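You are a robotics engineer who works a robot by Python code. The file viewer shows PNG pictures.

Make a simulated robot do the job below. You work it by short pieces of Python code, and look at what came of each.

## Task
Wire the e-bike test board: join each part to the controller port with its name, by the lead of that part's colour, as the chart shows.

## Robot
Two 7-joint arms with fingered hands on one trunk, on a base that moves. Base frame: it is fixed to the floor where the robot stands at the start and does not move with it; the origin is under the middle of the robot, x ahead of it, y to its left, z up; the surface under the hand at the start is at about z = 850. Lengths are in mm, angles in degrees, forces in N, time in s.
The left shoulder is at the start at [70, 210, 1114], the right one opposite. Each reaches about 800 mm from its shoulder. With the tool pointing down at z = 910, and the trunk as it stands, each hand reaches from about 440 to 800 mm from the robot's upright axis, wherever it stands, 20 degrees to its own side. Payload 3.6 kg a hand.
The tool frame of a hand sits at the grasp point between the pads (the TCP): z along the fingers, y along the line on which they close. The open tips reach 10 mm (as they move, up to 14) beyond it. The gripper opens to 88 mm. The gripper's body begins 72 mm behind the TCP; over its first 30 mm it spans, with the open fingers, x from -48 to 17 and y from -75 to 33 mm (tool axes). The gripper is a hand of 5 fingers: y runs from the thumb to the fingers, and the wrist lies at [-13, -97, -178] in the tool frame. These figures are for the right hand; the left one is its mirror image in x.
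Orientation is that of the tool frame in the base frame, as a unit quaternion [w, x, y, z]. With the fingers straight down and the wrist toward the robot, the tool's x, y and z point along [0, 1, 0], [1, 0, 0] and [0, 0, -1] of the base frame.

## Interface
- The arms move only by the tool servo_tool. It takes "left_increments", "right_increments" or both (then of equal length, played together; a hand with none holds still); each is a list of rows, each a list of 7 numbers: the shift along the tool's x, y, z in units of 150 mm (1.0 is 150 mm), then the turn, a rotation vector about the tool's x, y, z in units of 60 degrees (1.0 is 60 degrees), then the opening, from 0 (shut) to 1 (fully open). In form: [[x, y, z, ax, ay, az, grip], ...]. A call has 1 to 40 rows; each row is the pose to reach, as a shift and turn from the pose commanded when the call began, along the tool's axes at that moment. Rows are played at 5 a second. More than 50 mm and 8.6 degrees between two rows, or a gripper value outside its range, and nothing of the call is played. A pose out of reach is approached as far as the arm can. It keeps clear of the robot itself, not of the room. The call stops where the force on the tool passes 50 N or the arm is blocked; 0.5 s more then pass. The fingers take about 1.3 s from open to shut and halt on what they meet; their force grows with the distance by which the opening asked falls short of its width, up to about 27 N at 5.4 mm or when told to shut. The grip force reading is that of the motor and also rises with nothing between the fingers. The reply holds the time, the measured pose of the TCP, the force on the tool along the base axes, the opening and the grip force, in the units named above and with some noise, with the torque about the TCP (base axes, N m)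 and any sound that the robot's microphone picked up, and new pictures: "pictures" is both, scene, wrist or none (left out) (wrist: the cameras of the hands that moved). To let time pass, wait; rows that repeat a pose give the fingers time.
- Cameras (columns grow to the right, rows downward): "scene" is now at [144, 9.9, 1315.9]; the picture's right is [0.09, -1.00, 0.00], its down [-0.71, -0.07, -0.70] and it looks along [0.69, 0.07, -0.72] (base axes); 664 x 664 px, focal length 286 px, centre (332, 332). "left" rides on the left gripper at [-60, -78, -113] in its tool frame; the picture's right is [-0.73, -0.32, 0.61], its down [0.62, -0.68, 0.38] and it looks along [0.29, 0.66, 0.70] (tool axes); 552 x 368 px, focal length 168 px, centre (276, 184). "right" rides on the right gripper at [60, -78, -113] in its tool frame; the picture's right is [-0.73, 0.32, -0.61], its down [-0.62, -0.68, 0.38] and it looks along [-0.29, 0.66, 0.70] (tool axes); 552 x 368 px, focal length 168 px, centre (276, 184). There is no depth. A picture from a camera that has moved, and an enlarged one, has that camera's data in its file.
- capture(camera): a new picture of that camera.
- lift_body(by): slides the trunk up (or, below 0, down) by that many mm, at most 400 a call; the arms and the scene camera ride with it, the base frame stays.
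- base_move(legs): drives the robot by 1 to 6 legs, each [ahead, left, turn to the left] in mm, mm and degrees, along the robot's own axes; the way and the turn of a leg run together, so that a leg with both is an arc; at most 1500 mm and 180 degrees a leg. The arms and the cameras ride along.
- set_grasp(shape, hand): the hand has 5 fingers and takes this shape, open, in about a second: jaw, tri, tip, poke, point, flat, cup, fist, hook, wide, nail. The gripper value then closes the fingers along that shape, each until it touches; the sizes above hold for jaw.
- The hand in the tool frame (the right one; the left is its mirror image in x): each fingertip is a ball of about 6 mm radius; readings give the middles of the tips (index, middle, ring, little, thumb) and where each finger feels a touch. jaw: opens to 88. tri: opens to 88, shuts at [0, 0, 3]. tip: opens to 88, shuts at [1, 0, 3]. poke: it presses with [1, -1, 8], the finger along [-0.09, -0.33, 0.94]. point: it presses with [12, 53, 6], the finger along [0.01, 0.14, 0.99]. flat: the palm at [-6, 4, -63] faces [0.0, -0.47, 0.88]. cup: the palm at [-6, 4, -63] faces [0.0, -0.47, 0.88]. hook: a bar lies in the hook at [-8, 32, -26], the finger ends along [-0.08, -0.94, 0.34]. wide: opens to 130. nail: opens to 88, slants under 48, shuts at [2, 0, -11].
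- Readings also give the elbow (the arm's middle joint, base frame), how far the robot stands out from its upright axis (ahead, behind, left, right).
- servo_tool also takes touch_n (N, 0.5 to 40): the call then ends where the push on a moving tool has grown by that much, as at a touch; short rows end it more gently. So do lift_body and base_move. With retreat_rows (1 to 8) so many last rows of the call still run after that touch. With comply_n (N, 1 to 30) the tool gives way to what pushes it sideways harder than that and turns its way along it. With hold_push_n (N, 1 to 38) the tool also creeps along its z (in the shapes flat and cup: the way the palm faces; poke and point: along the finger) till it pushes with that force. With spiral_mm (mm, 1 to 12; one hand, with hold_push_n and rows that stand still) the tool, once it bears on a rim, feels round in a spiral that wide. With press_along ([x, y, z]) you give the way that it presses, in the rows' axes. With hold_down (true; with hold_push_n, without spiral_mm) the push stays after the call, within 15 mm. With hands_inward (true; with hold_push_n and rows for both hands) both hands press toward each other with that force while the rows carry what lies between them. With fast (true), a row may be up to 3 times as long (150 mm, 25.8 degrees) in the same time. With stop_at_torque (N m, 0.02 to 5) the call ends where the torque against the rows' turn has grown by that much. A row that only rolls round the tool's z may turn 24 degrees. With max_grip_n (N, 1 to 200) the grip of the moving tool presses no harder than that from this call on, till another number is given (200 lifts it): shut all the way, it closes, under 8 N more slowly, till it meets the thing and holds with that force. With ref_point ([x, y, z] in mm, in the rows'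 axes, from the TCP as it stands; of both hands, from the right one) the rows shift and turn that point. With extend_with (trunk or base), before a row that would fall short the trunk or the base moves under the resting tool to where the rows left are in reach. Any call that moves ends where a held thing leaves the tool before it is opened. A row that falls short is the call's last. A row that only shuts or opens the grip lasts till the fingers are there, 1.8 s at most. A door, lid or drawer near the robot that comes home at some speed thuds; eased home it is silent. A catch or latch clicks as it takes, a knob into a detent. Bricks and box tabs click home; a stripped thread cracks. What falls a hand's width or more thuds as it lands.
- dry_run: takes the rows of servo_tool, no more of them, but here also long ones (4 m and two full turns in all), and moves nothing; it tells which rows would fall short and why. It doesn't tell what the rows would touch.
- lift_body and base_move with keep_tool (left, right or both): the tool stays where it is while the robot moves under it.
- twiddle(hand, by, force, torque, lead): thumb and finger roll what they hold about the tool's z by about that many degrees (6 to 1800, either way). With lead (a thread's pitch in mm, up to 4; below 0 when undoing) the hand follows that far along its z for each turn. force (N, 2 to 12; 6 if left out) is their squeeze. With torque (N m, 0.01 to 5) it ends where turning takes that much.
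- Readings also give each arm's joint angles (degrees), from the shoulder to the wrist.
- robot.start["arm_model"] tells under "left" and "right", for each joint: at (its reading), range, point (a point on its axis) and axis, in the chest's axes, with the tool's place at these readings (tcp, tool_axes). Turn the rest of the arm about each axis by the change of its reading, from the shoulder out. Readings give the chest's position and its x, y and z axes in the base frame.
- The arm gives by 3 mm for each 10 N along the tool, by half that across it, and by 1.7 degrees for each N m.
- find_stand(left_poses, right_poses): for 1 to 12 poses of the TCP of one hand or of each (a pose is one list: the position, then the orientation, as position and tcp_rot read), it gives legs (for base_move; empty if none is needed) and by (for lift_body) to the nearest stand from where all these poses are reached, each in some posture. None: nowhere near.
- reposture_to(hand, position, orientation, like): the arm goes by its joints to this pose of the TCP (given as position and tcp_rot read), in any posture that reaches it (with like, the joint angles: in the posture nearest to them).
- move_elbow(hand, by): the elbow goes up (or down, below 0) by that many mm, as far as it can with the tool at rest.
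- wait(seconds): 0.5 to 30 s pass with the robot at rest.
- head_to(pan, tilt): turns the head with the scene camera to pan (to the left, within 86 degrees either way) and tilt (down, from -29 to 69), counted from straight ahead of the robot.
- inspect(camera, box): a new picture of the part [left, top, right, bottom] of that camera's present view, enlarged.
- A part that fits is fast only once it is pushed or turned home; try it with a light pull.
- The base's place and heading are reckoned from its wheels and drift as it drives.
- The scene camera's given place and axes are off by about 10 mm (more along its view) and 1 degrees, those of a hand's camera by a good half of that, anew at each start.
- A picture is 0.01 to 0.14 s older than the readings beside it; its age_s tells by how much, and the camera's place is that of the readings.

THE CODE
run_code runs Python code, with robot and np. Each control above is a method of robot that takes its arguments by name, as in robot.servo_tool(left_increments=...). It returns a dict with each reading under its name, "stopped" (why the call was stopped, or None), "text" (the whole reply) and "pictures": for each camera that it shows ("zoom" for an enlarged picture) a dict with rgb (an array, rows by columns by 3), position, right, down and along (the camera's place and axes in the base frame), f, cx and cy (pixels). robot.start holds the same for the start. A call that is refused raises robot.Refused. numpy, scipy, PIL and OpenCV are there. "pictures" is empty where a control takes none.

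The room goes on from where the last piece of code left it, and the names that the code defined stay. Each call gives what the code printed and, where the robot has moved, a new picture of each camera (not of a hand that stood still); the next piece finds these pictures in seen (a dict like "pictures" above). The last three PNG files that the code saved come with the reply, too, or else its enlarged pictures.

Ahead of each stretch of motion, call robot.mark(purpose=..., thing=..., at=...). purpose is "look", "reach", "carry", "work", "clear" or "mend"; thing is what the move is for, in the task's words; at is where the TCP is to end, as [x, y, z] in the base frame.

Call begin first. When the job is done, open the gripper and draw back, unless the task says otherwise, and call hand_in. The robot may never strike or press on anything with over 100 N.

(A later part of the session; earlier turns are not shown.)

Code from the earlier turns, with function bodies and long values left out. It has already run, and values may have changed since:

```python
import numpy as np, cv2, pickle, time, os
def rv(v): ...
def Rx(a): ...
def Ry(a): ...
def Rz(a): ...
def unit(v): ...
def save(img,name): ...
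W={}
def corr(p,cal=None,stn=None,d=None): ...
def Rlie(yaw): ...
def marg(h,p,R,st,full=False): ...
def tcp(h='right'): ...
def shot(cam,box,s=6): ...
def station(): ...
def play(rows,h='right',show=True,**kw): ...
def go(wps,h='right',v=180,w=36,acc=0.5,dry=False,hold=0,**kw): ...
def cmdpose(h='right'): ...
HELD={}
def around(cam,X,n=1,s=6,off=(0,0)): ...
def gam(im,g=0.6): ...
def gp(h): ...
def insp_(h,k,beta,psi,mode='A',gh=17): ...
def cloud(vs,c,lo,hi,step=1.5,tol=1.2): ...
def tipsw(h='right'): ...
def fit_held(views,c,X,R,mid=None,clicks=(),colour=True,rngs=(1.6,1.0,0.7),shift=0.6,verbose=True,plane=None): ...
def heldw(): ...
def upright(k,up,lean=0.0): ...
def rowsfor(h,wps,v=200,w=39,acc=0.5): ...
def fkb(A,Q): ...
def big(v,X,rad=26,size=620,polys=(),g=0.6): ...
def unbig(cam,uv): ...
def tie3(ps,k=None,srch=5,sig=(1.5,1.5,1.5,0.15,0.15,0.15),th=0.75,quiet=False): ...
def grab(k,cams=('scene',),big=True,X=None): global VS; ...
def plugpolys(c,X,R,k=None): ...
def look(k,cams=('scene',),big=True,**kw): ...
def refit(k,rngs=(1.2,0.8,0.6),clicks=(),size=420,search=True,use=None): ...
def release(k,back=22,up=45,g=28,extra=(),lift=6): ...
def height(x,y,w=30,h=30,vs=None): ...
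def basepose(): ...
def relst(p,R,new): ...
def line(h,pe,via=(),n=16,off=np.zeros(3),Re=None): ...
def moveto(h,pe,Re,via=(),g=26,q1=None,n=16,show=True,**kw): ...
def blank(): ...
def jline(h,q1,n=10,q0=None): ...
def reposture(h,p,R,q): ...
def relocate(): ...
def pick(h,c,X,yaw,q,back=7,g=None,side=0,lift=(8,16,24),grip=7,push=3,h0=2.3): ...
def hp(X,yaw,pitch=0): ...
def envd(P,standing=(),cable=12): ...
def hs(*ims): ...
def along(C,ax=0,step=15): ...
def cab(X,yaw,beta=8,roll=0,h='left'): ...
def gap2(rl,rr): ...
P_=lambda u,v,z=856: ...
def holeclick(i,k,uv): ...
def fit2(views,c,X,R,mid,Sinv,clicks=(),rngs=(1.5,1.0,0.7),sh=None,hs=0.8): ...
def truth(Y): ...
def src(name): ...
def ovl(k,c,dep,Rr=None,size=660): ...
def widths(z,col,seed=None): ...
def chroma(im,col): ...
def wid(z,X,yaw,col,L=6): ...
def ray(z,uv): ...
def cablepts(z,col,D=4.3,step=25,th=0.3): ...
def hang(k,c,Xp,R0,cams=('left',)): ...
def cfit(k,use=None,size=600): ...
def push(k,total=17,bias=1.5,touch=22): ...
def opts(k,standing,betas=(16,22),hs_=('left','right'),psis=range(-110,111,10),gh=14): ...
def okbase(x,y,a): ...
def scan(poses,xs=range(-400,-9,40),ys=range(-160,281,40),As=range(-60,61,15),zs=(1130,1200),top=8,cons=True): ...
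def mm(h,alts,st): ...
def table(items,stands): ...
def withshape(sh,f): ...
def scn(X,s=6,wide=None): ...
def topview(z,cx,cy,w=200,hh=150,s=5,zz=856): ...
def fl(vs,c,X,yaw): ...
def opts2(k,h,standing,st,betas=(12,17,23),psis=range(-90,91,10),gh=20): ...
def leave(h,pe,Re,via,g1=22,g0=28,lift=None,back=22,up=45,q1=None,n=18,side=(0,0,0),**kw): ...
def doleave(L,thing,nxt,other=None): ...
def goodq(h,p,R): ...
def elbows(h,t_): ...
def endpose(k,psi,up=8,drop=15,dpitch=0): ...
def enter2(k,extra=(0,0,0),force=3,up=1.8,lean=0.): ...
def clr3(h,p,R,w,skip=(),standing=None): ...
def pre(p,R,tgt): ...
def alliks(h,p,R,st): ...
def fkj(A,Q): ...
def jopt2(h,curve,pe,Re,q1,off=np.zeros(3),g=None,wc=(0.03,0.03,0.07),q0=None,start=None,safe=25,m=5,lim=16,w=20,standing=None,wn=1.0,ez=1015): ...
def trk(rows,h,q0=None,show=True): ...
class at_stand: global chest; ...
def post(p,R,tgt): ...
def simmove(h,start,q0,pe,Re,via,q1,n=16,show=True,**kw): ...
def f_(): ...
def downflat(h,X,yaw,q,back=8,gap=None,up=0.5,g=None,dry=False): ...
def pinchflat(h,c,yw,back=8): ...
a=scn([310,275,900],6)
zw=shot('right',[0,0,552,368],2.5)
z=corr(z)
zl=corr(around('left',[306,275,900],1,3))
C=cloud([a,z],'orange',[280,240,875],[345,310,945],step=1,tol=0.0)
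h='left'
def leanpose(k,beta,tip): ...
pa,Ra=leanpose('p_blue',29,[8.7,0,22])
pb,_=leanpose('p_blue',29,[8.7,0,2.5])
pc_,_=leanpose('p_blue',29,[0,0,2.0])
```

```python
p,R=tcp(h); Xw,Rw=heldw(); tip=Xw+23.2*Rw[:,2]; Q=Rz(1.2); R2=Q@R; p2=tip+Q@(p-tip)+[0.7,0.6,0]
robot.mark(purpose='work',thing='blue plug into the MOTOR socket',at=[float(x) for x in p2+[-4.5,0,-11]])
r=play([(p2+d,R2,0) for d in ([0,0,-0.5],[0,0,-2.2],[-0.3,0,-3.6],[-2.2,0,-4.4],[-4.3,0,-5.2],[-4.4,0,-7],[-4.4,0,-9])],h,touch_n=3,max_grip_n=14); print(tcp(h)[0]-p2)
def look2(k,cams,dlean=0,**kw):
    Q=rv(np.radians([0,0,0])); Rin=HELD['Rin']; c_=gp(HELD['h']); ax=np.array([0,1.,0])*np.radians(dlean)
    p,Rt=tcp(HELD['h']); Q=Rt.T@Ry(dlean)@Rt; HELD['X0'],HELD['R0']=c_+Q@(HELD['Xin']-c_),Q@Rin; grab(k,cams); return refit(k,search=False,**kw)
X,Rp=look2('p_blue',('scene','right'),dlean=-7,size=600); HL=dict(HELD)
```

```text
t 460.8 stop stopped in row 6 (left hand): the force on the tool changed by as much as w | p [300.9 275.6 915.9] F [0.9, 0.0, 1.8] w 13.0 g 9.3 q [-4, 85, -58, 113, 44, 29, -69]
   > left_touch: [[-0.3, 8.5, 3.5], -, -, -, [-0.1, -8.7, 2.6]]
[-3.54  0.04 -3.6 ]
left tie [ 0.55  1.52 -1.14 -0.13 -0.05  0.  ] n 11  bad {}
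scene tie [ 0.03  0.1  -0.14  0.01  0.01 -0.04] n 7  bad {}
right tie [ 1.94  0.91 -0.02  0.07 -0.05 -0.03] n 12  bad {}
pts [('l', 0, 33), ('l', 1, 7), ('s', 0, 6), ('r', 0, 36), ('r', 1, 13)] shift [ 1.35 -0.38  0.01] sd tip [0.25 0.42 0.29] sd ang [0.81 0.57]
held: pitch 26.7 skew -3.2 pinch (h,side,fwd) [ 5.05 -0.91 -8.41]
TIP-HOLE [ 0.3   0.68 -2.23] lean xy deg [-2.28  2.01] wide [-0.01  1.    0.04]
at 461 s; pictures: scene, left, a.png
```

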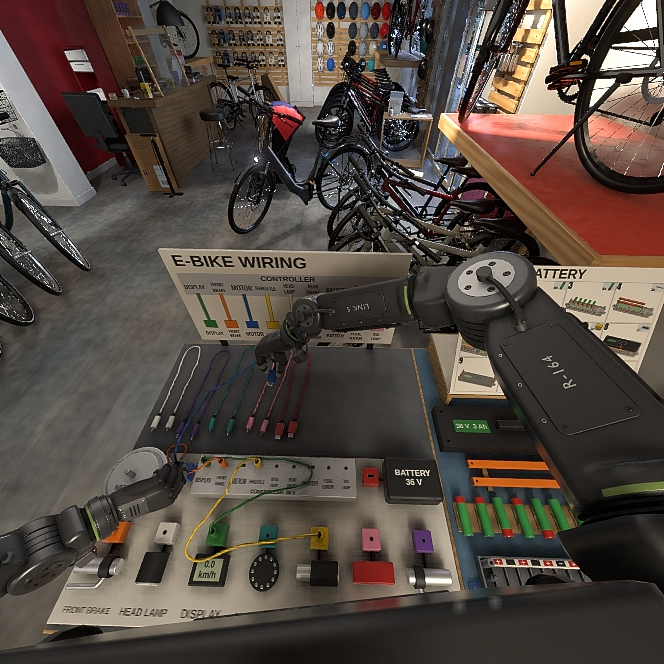

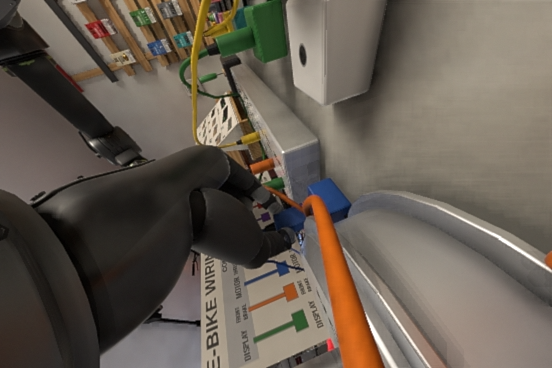

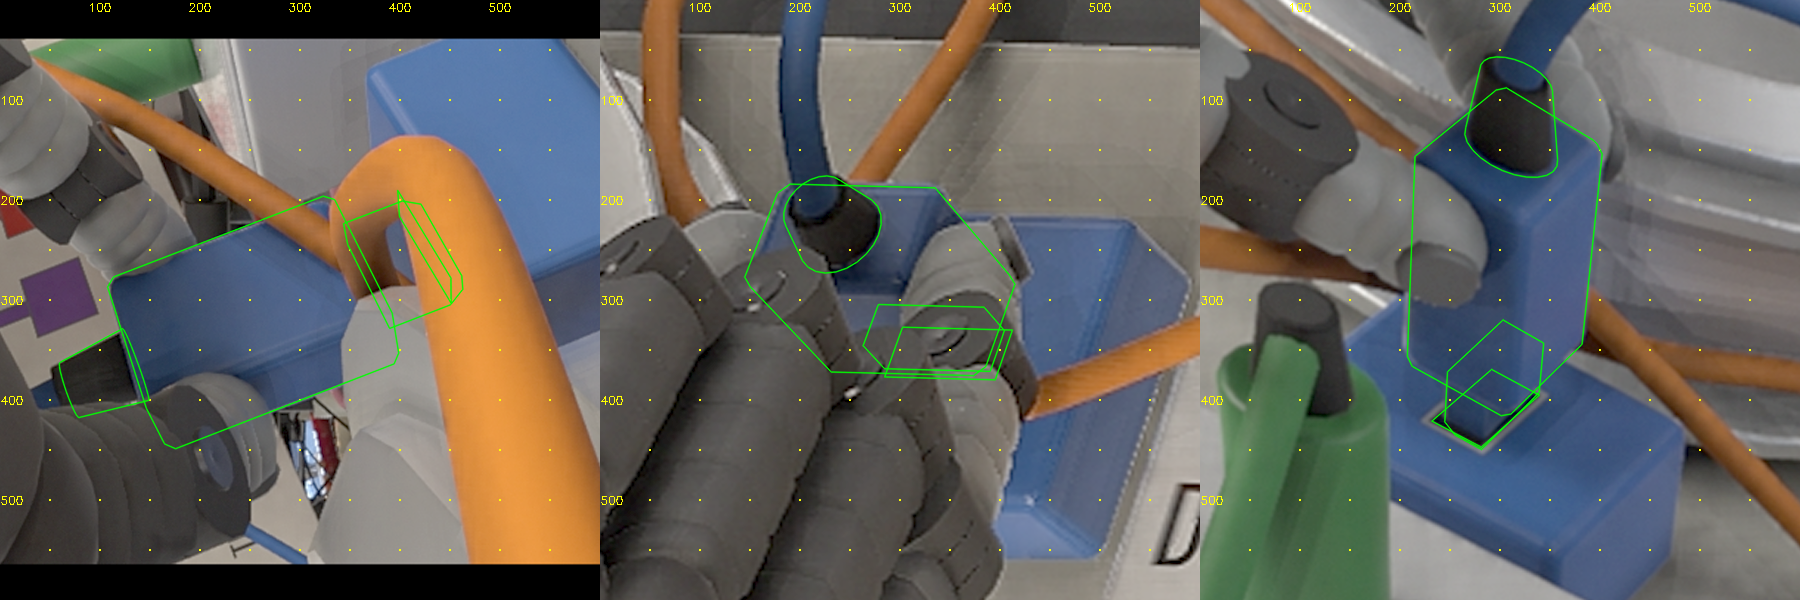

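```python
def push(k,total=17,bias=1.5,touch=22,lat=(0,0)):
    h=HELD['h']; p,R=tcp(h); t=-unit(R[:,1]*[1,1,0]); l=np.r_[lat,0]
    r=play([(p+l+t*bias*min(1,d/7)+[0,0,-d],R,0) for d in [0.5]+list(np.linspace(0,total,7)[1:])],h,touch_n=touch,max_grip_n=26); print('went %.1f'%(p[2]-tcp(h)[0][2]),r[h+'_fingertips'][0],r[h+'_fingertips'][4]); return 'snap' in r['text']
print(push('p_blue',bias=1.2,lat=(-0.6,0.4)))
grab('p_blue',('scene','right')); ovl('p_blue','blue',9.6,size=600)
```

```text
t 462.8 stop  | p [298.1 274.  903.3] F [-2.7, -5.3, 15.4] w 9.7 g 26.0 q [-4, 82, -59, 110, 42, 30, -68]
   > left_touch: [[0.6, 12.2, 3.6], -, -, -, [6.8, -3.8, 0.1]]
went 12.6 [0.2, 14.6, 3.9] [7.9, -8.3, 0.3]
False
left tie [-0.05  0.6  -1.52 -0.02  0.1  -0.  ] n 6  bad {}
scene tie [ 0.02  0.05 -0.1   0.01  0.   -0.03] n 7  bad {}
right tie [ 1.3   0.33  1.3  -0.02 -0.01  0.07] n 12  bad {}
at 463 s; pictures: scene, left, a.png
```

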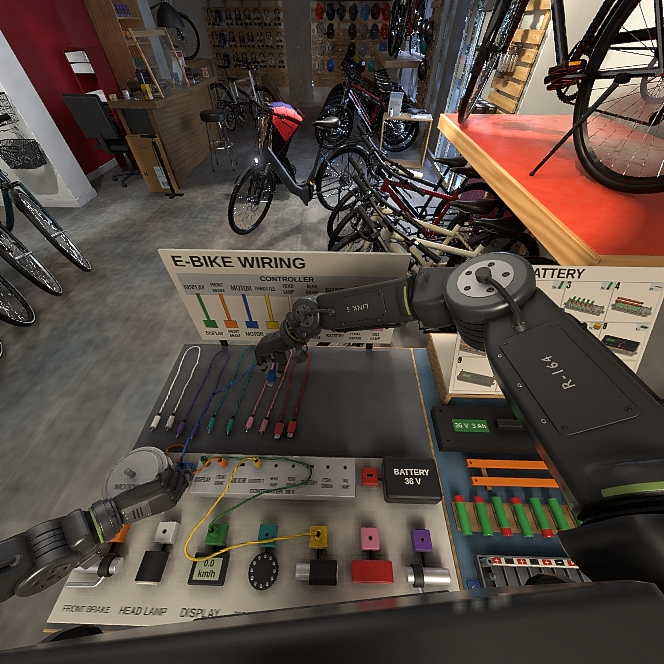

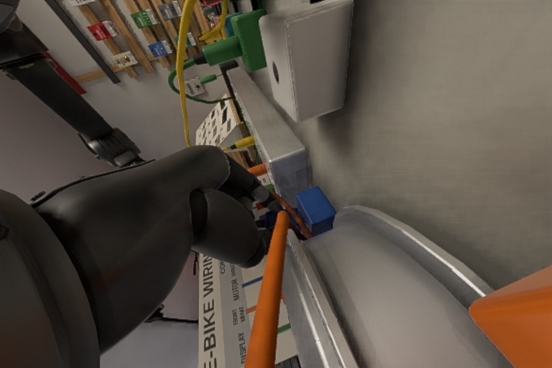

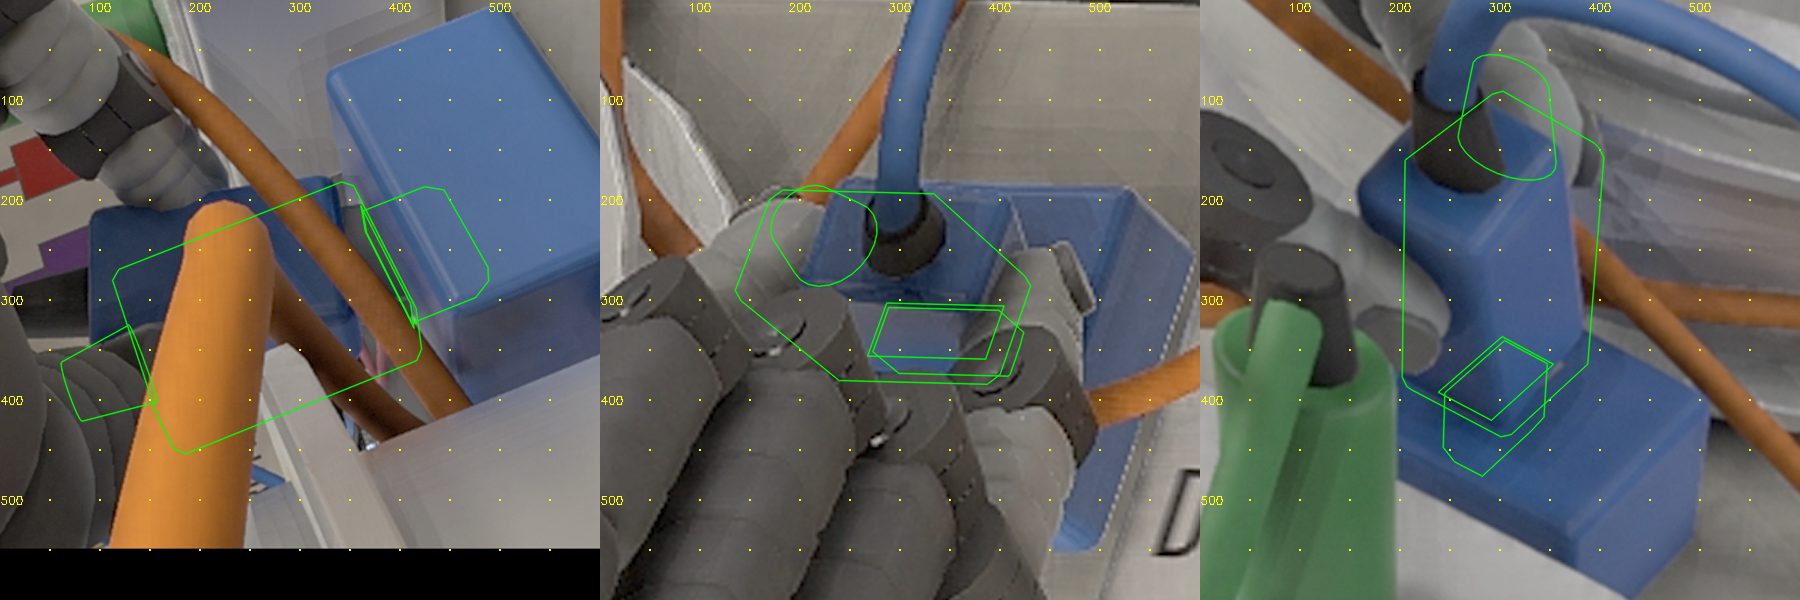

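```python
def fitfree(k,c,X,R,use=None,size=600,clicks=()):
    V=VS if use is None else [VS[i] for i in use]
    X,R=fit_held(V,c,X,R,colour=False,shift=1.5,rngs=(2.2,1.6,1.0,0.7),clicks=[([v for v in VS if v['cam']==cam][0],unbig(cam,uv),zz) for cam,uv,zz in clicks]); sh=HELD['sh']; Xw=X+sh; a=R[:,2]
    T_=np.array([truth(x)[0] for x in tipsw(HELD['h'])])
    print('TIP-HOLE',Xw+23.2*a-W[k],'lean xy',np.degrees(np.arcsin(a[:2])),'wide',R[:,1],'tips',((T_-X)@R).round(1).tolist())
    save(np.hstack([big(v,(X if i==0 else Xw)+a*6,rad=34,size=size,polys=plugpolys(c,X if i==0 else Xw,R)+[plugpolys(c,X,R,k)[-1]-(sh if i==0 else 0)]) for i,v in enumerate(VS)]),'a'); return Xw,R
R0=Rx(17)@Ry(-90)@Rlie(0); X0_=W['p_blue']+[0,0,-5]-23.2*R0[:,2]; print(R0[:,2])
X,Rp=fitfree('p_blue','blue',X0_,R0,clicks=[('scene',(303,212),-22),('right',(248,72),-22)])
```

```text
[-0.    0.29 -0.96]
fit pts [('l', 0, 34), ('l', 1, 20), ('s', 0, 11), ('r', 0, 28), ('r', 1, 13)] shift [-2.08  0.23  2.9 ] sd [0.53 0.33 0.09 0.23 0.2 ]
TIP-HOLE [ 1.51 -1.27 -2.69] lean xy [ 2.34 13.7 ] wide [0.05 0.97 0.24] tips [[8.3, -10.4, -3.3], [8.1, 13.9, -5.5]]
at 463 s; pictures: a.png
```

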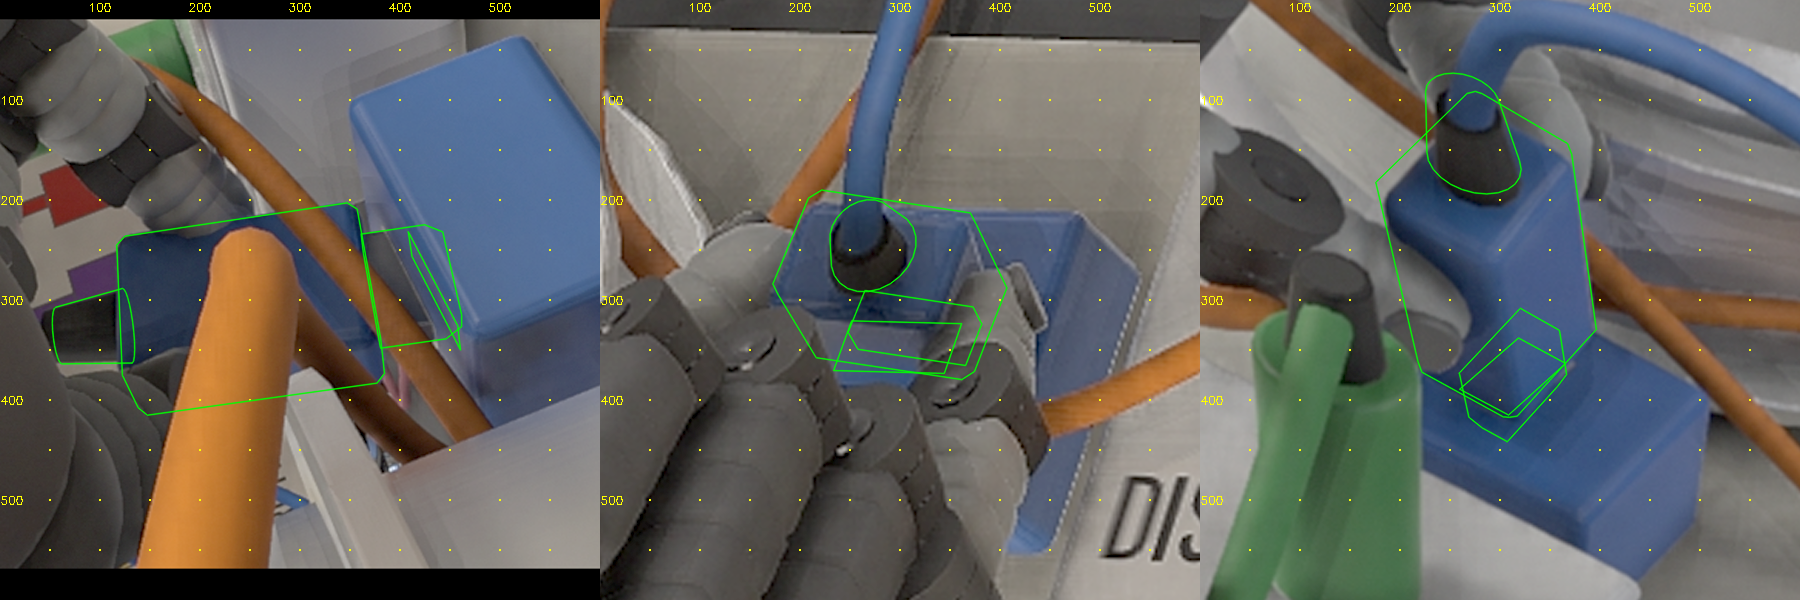

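```python
p,R=cmdpose(h); pm=tcp(h)[0]; print(p,pm)
robot.mark(purpose='mend',thing='blue plug leaning in the MOTOR socket',at=[float(x) for x in pm+[1,6.5,5]])
r=play([(pm+d,R,0) for d in ([0.3,2.5,1],[0.7,5,3],[1,6.5,4.5],[1,6.5,4.5])],h,max_grip_n=26); print(r['left_fingertips'])
grab('p_blue',('scene','right')); ovl('p_blue','blue',4,size=600)
```

```text
[298.07 273.97 903.3 ] [298.07 273.97 903.3 ]
t 464.0 stop  | p [297.8 279.8 906.6] F [-1.6, -7.1, 7.6] w 10.0 g 26.0 q [-4, 83, -59, 110, 42, 31, -67]
   > left_touch: [[1.3, 14.5, 4.1], -, -, -, [5.1, -2.5, -0.4]]
[[1.3, 16.9, 4.4], [6.5, -2.6, -51.0], [21.0, -3.5, -55.2], [31.6, -3.2, -58.7], [4.8, -6.4, 0.1]]
left tie [ 1.71  2.29 -0.9  -0.13 -0.02  0.06] n 6  bad {}
scene tie [ 0.02  0.09 -0.13  0.01  0.01 -0.03] n 7  bad {}
right tie [ 1.39  0.34  1.27 -0.02 -0.01  0.07] n 11  bad {}
at 464 s; pictures: scene, left, a.png
```

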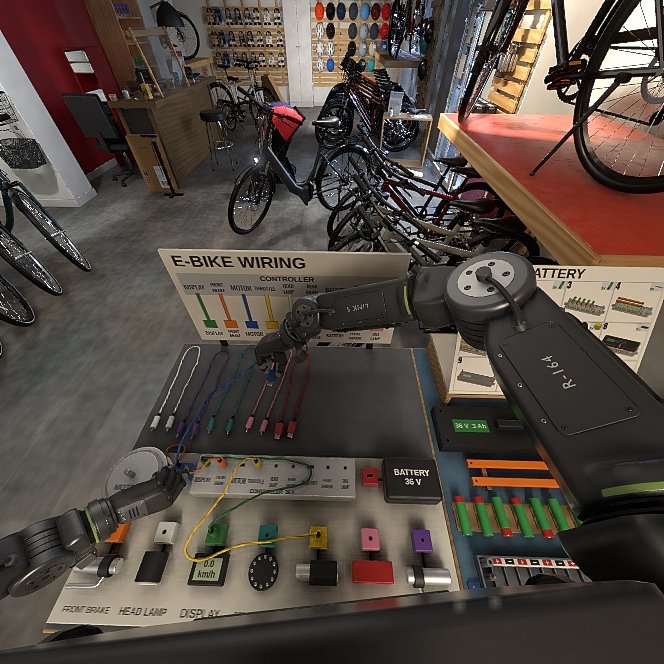

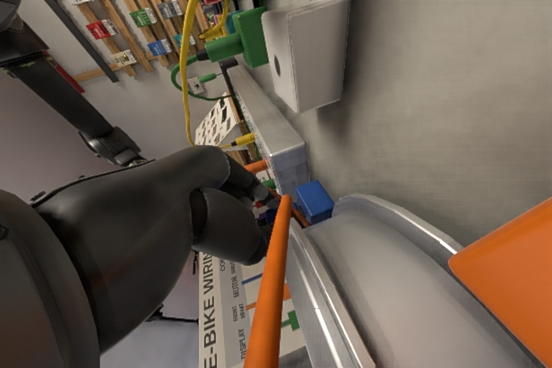

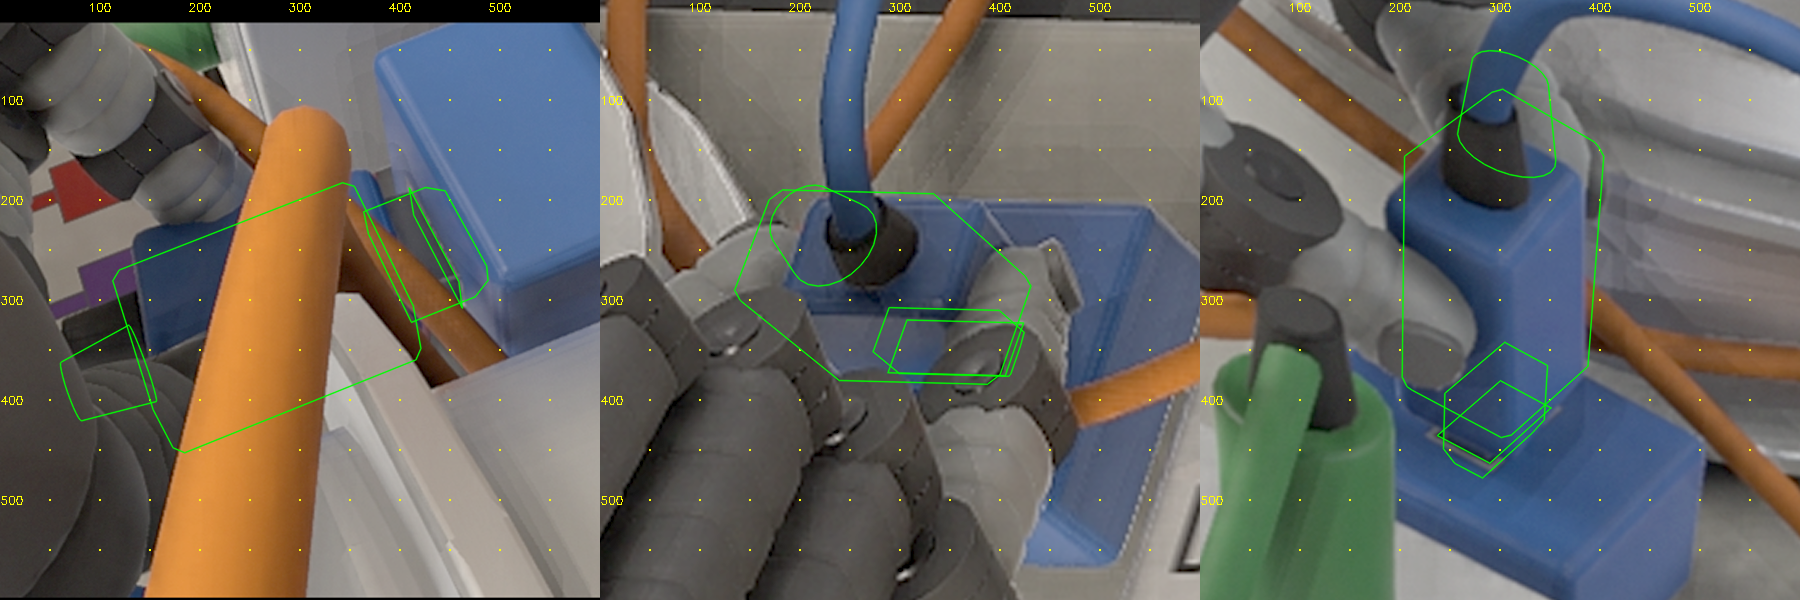

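```python
p,R=cmdpose(h)
robot.mark(purpose='mend',thing='blue plug in the MOTOR socket: grip it higher and steeper',at=[float(x) for x in p+[0,-2,3]])
r=play([(p+[0.3,-1,1.5],R,0),(p+[0.5,-2,2.5],R,14/88),(p+[0.5,-2.5,3],R,21/88),(p+[0.5,-2.5,3],R,21/88)],h,max_grip_n=200); print(r['left_fingertips'])
grab('p_blue',('scene','right')); ovl('p_blue','blue',5,size=600)
```

```text
t 465.6 stop  | p [301.2 279.9 908.3] F [0.7, -4.0, 1.9] w 25.2 g 0.0 q [-4, 84, -59, 111, 43, 30, -68]
   > left_touch: [[-1.4, 10.3, 3.1], -, -, -, [-5.4, -30.7, -15.2]]
[[-0.9, 18.1, 2.9], [7.7, -2.4, -38.8], [22.0, -6.2, -45.2], [30.4, -6.4, -51.6], [-0.5, -16.7, 2.0]]
left tie [ 0.84  1.38 -1.5  -0.12 -0.06  0.01] n 6  bad {}
scene tie [ 0.03  0.11 -0.17  0.01  0.01 -0.03] n 7  bad {}
right tie [ 1.32  0.15  0.95  0.01 -0.   -0.03] n 12  bad {}
at 466 s; pictures: scene, left, a.png
```

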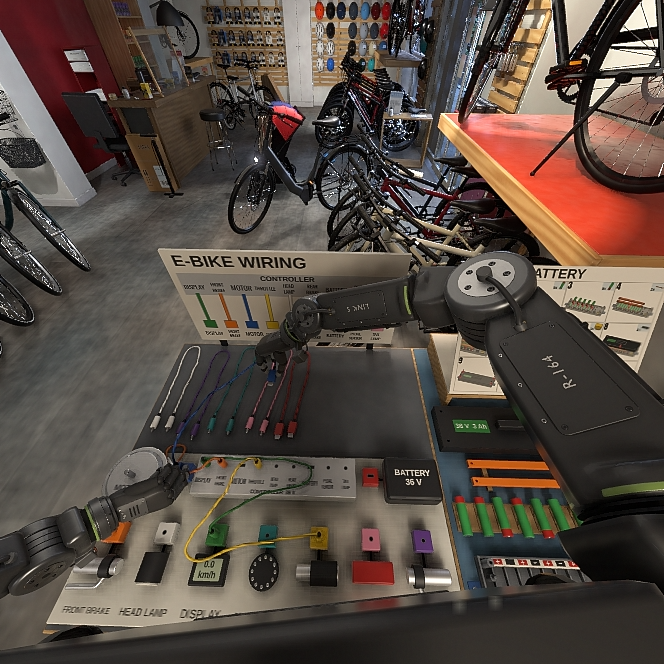

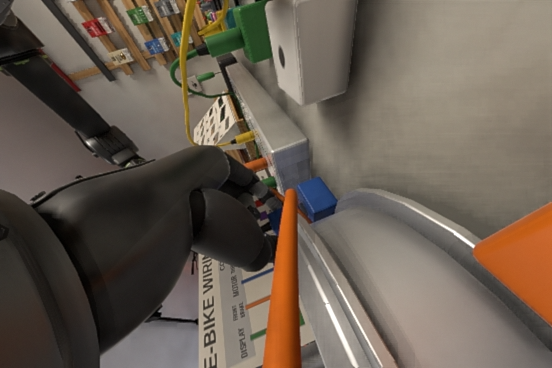

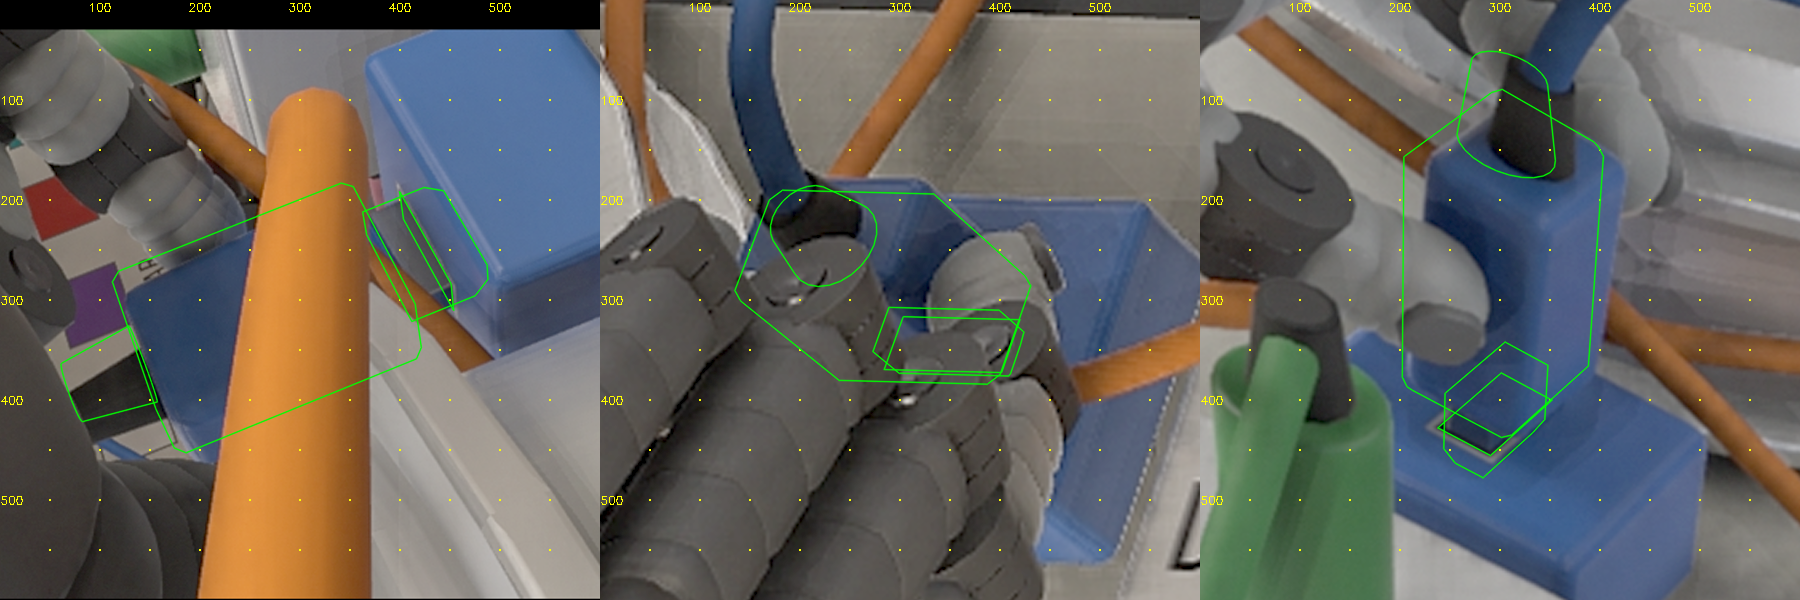

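```python
p,R=cmdpose(h); mid=tipsw(h).mean(0); print(mid,truth(mid)[0])
Q=Ry(33); R2=Q@R; m2=mid+[3,-2.9,18]; p2=m2+Q@(p-mid); print(R2[:,2],clr3(h,p2,R2,20,skip=('p_blue',)),marg(h,p2,R2,station()))
wps=[(p+[0.5,-2.5,3],R,21,30),(p2,R2,20)]
rows=rowsfor(h,wps,v=60,w=36,acc=0.2); t_=trk(rows,h)
robot.mark(purpose='mend',thing='blue plug in the MOTOR socket: press on its shoulders',at=[float(x) for x in p2])
r=play(rows,h); print(r['left_fingertips'])
grab('p_blue',('scene','right'),X=W['p_blue']+[0,0,28]); ovl('p_blue','blue',4.5,size=600)
```

```text
[302.97 279.1  906.51] [301.51 280.92 905.89]
[ 0.47 -0.03 -0.88] [(16.5, 'motor', 13), (19.4, 'c_green', 4), (26.6, 'ctrl', 0)] 26
rows 6 err 0.0 margins [32, 29, 27, 26, 26, 27] end [23, 87, -66, 117, -54, 22, 60] min elbow z 1246 max step 42
t 467.5 stop  | p [303.9 278.1 925.7] F [0.3, -0.4, -0.3] w 20.1 g 0.0 q [22, 88, -66, 118, -53, 22, 58]
[[0.0, 15.9, 3.1], [7.7, -2.4, -38.8], [22.0, -6.2, -45.2], [30.4, -6.4, -51.6], [-0.7, -17.1, 2.9]]
left tie [ 0.63  2.63  0.19  0.02 -0.05  0.02] n 10  bad {}
scene tie [ 0.03  0.12 -0.14  0.01  0.   -0.03] n 7  bad {}
right tie [ 0.35  2.4  -0.39 -0.09 -0.05 -0.  ] n 12  bad {}
at 467 s; pictures: scene, left, a.png
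```

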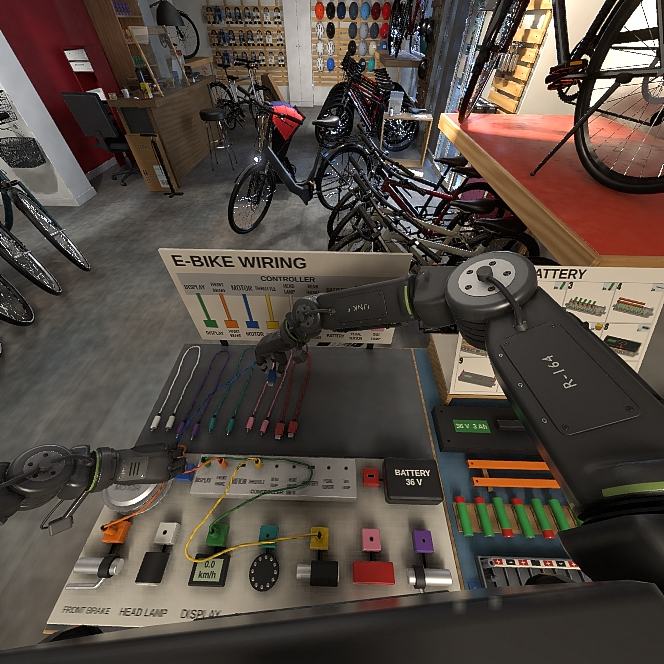

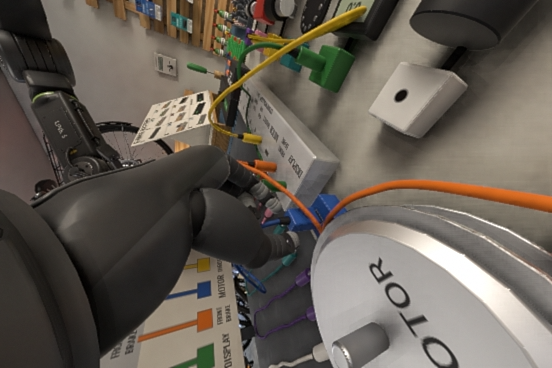

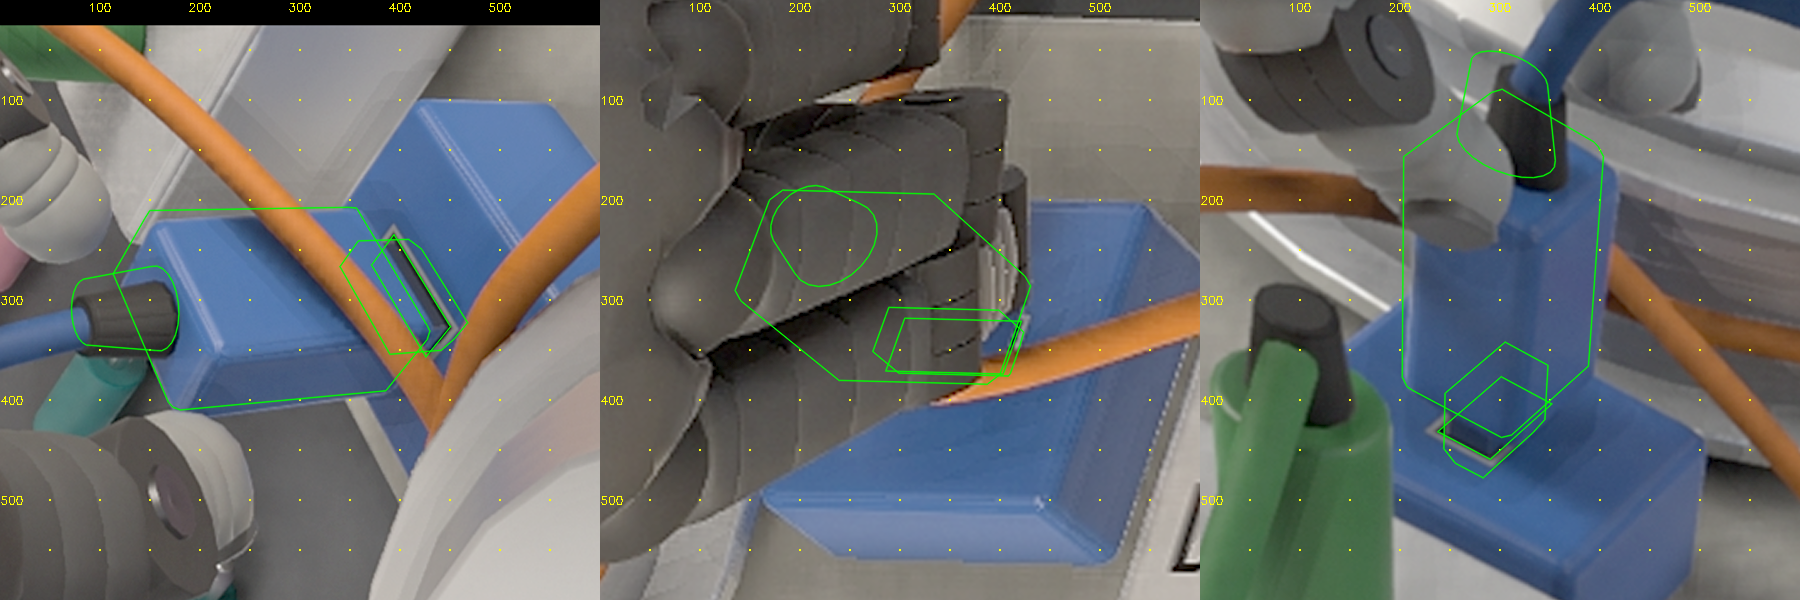

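```python
def tri2(cl):
    A=np.zeros((3,3)); b=np.zeros(3)
    for cam,uv in cl:
        v=[v for v in VS if v['cam']==cam][0]; d=ray(v,unbig(cam,uv)); M=np.eye(3)-np.outer(d,d); A+=M; b+=M@v['position']
    return np.linalg.solve(A,b)
ti=tri2([('left',(58,210)),('right',(252,178))]); tt=tri2([('left',(200,470)),('right',(422,62))]); tc=tri2([('left',(82,322)),('right',(330,82))])
print('index',ti,'thumb',tt,'collar top',tc,'truth',[truth(x)[0] for x in tipsw(h)],'slot',W['p_blue'])
R0=Ry(3)@Ry(-90)@Rlie(0); X0_=W['p_blue']+[0,0,-4.5]-23.2*R0[:,2]
X,Rp=fitfree('p_blue','blue',X0_,R0,use=[0,2]); print(X-22*Rp[:,2],X-14*Rp[:,2])
```

```text
index [308.09 262.76 922.19] thumb [307.27 295.67 919.72] collar top [307.35 277.94 925.21] truth [array([304.74, 263.13, 924.86]), array([304.59, 296.12, 923.82])] slot [305.81 277.72 883.97]
fit pts [('l', 0, 58), ('l', 1, 13), ('r', 0, 53), ('r', 1, 13)] shift [-1.81  1.46  1.23] sd [0.42 0.31 0.37 0.45 0.3 ]
TIP-HOLE [-0.81  0.57 -5.4 ] lean xy [-4.23  0.63] wide [0.05 1.   0.01] tips [[5.0, -13.4, -24.2], [6.6, 19.5, -22.8]]
[308.34 277.78 923.64] [307.75 277.87 915.67]
at 467 s; pictures: a.png
```

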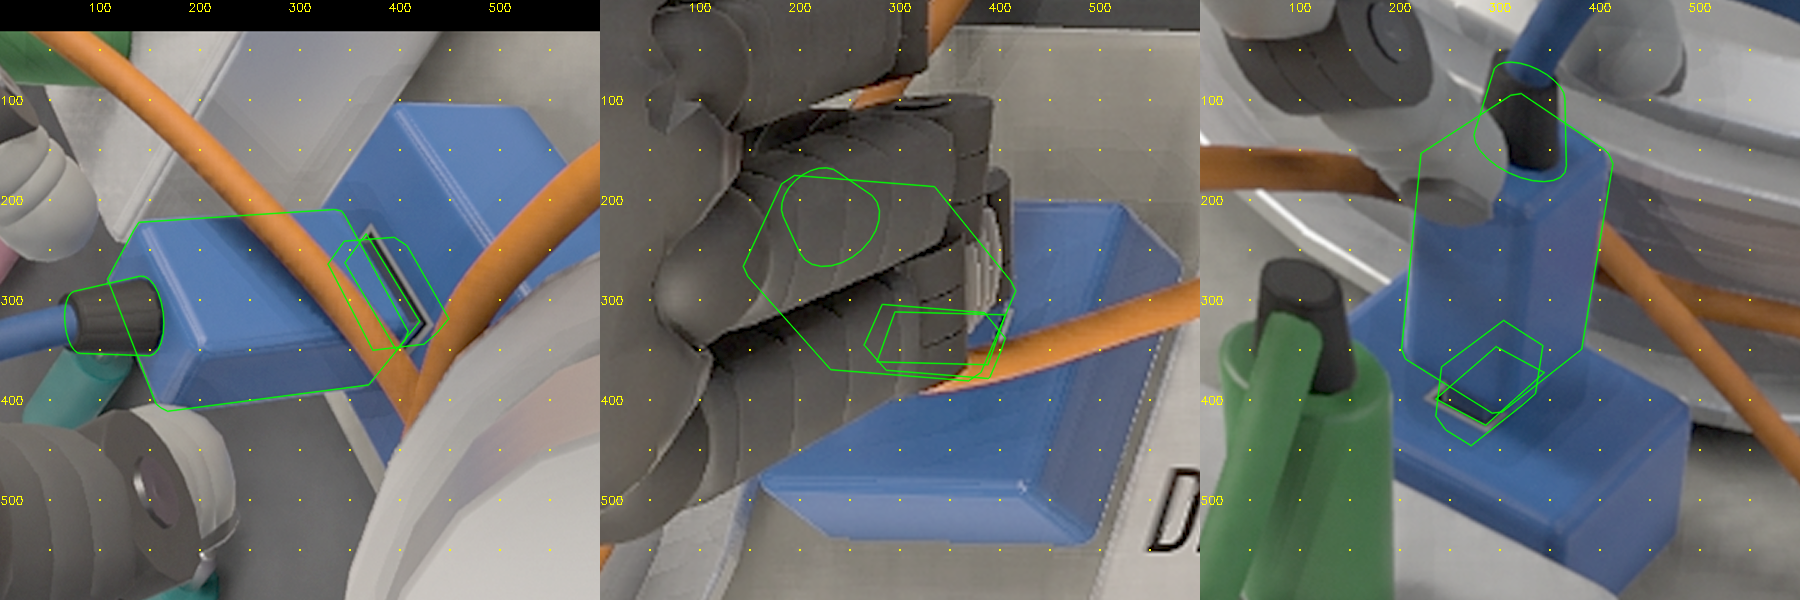

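```python
p,R=cmdpose(h); p2=p+[-1,-1.3,4.5]
r=play([(p2,R,19/88),(p2,R,7/88),(p2,R,2/88),(p2,R,2/88)],h,max_grip_n=7); print(r['left_fingertips'])
grab('p_blue',('right',),X=W['p_blue']+[0,0,28]); ovl('p_blue','blue',4.5,size=650)
```

```text
t 469.8 stop  | p [303.1 276.2 929.6] F [0.5, 0.1, -0.5] w 7.0 g 4.9 q [23, 88, -66, 118, -53, 22, 58]
   > left_touch: [[-1.4, 2.4, 4.8], -, -, -, [-0.7, -4.3, 4.3]]
[[-1.2, 4.9, 2.2], [7.4, -1.9, -46.2], [20.6, -5.0, -52.5], [30.7, -4.2, -57.2], [0.4, -7.4, 2.0]]
left tie [ 1.41  2.43  0.99  0.01 -0.09  0.03] n 12  bad {}
right tie [ 0.36  2.38 -0.37 -0.09 -0.05 -0.  ] n 12  bad {}
at 470 s; pictures: scene, left, a.png
```

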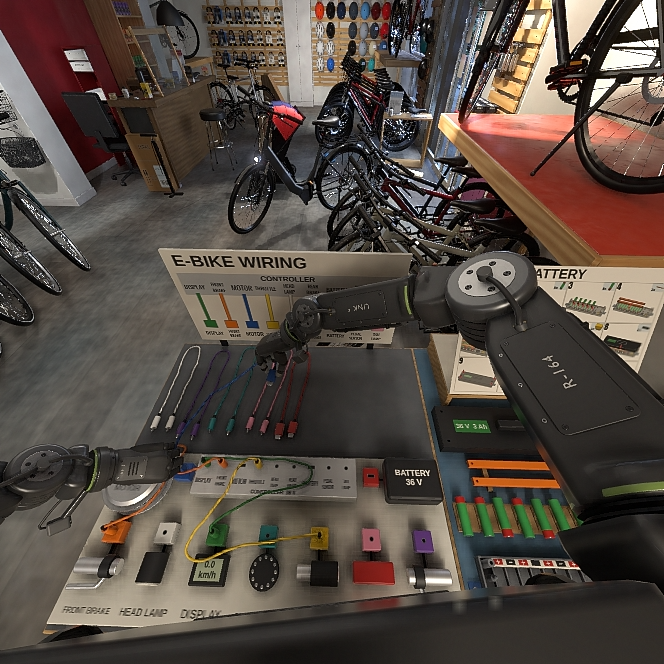

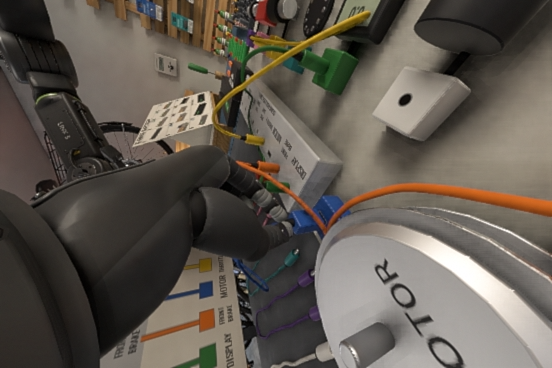

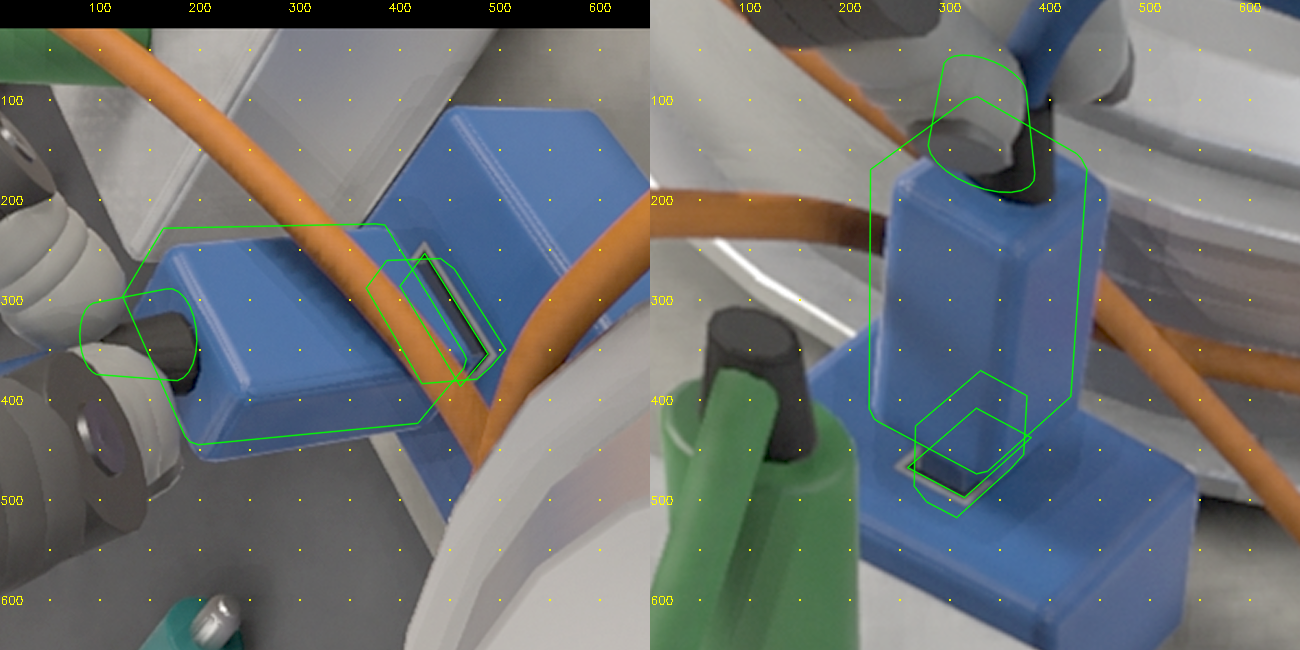

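```python
p,R=cmdpose(h); robot.mark(purpose='work',thing='blue plug into the MOTOR socket',at=[float(x) for x in p-[0,0,10]])
r=play([(p+[-0.3,0.3,-d],R,5/88) for d in (1,3.5,6,8.5,11,13.5,16,18)],h,touch_n=24,max_grip_n=5); print(r['left_fingertips'],p-tcp(h)[0])
grab('p_blue',('right',),X=W['p_blue']+[0,0,22]); ovl('p_blue','blue',9.4,size=650)
```

```text
t 472.1 stop stopped in row 8 (left hand): the force on the tool changed by as much as w | p [303.2 276.6 923.4] F [-2.2, -1.4, 5.7] w 2.5 g 5.0 q [22, 87, -66, 117, -51, 22, 56]
   > left_touch: [[-0.7, 3.2, 7.0], -, -, -, [1.9, -2.9, 4.3]]
   > heard: snap
[[-2.0, 4.3, 3.2], [6.9, -2.1, -46.5], [21.2, -3.8, -53.0], [29.5, -5.2, -58.1], [-0.3, -7.4, 2.2]] [-0.1 -0.4  6.2]
left tie [ 1.32  1.71 -0.95  0.01  0.1   0.05] n 10  bad {'p_blue': 2.9}
right tie [ 0.43  2.62 -0.41 -0.1  -0.04  0.  ] n 12  bad {}
at 472 s; pictures: scene, left, a.png
```

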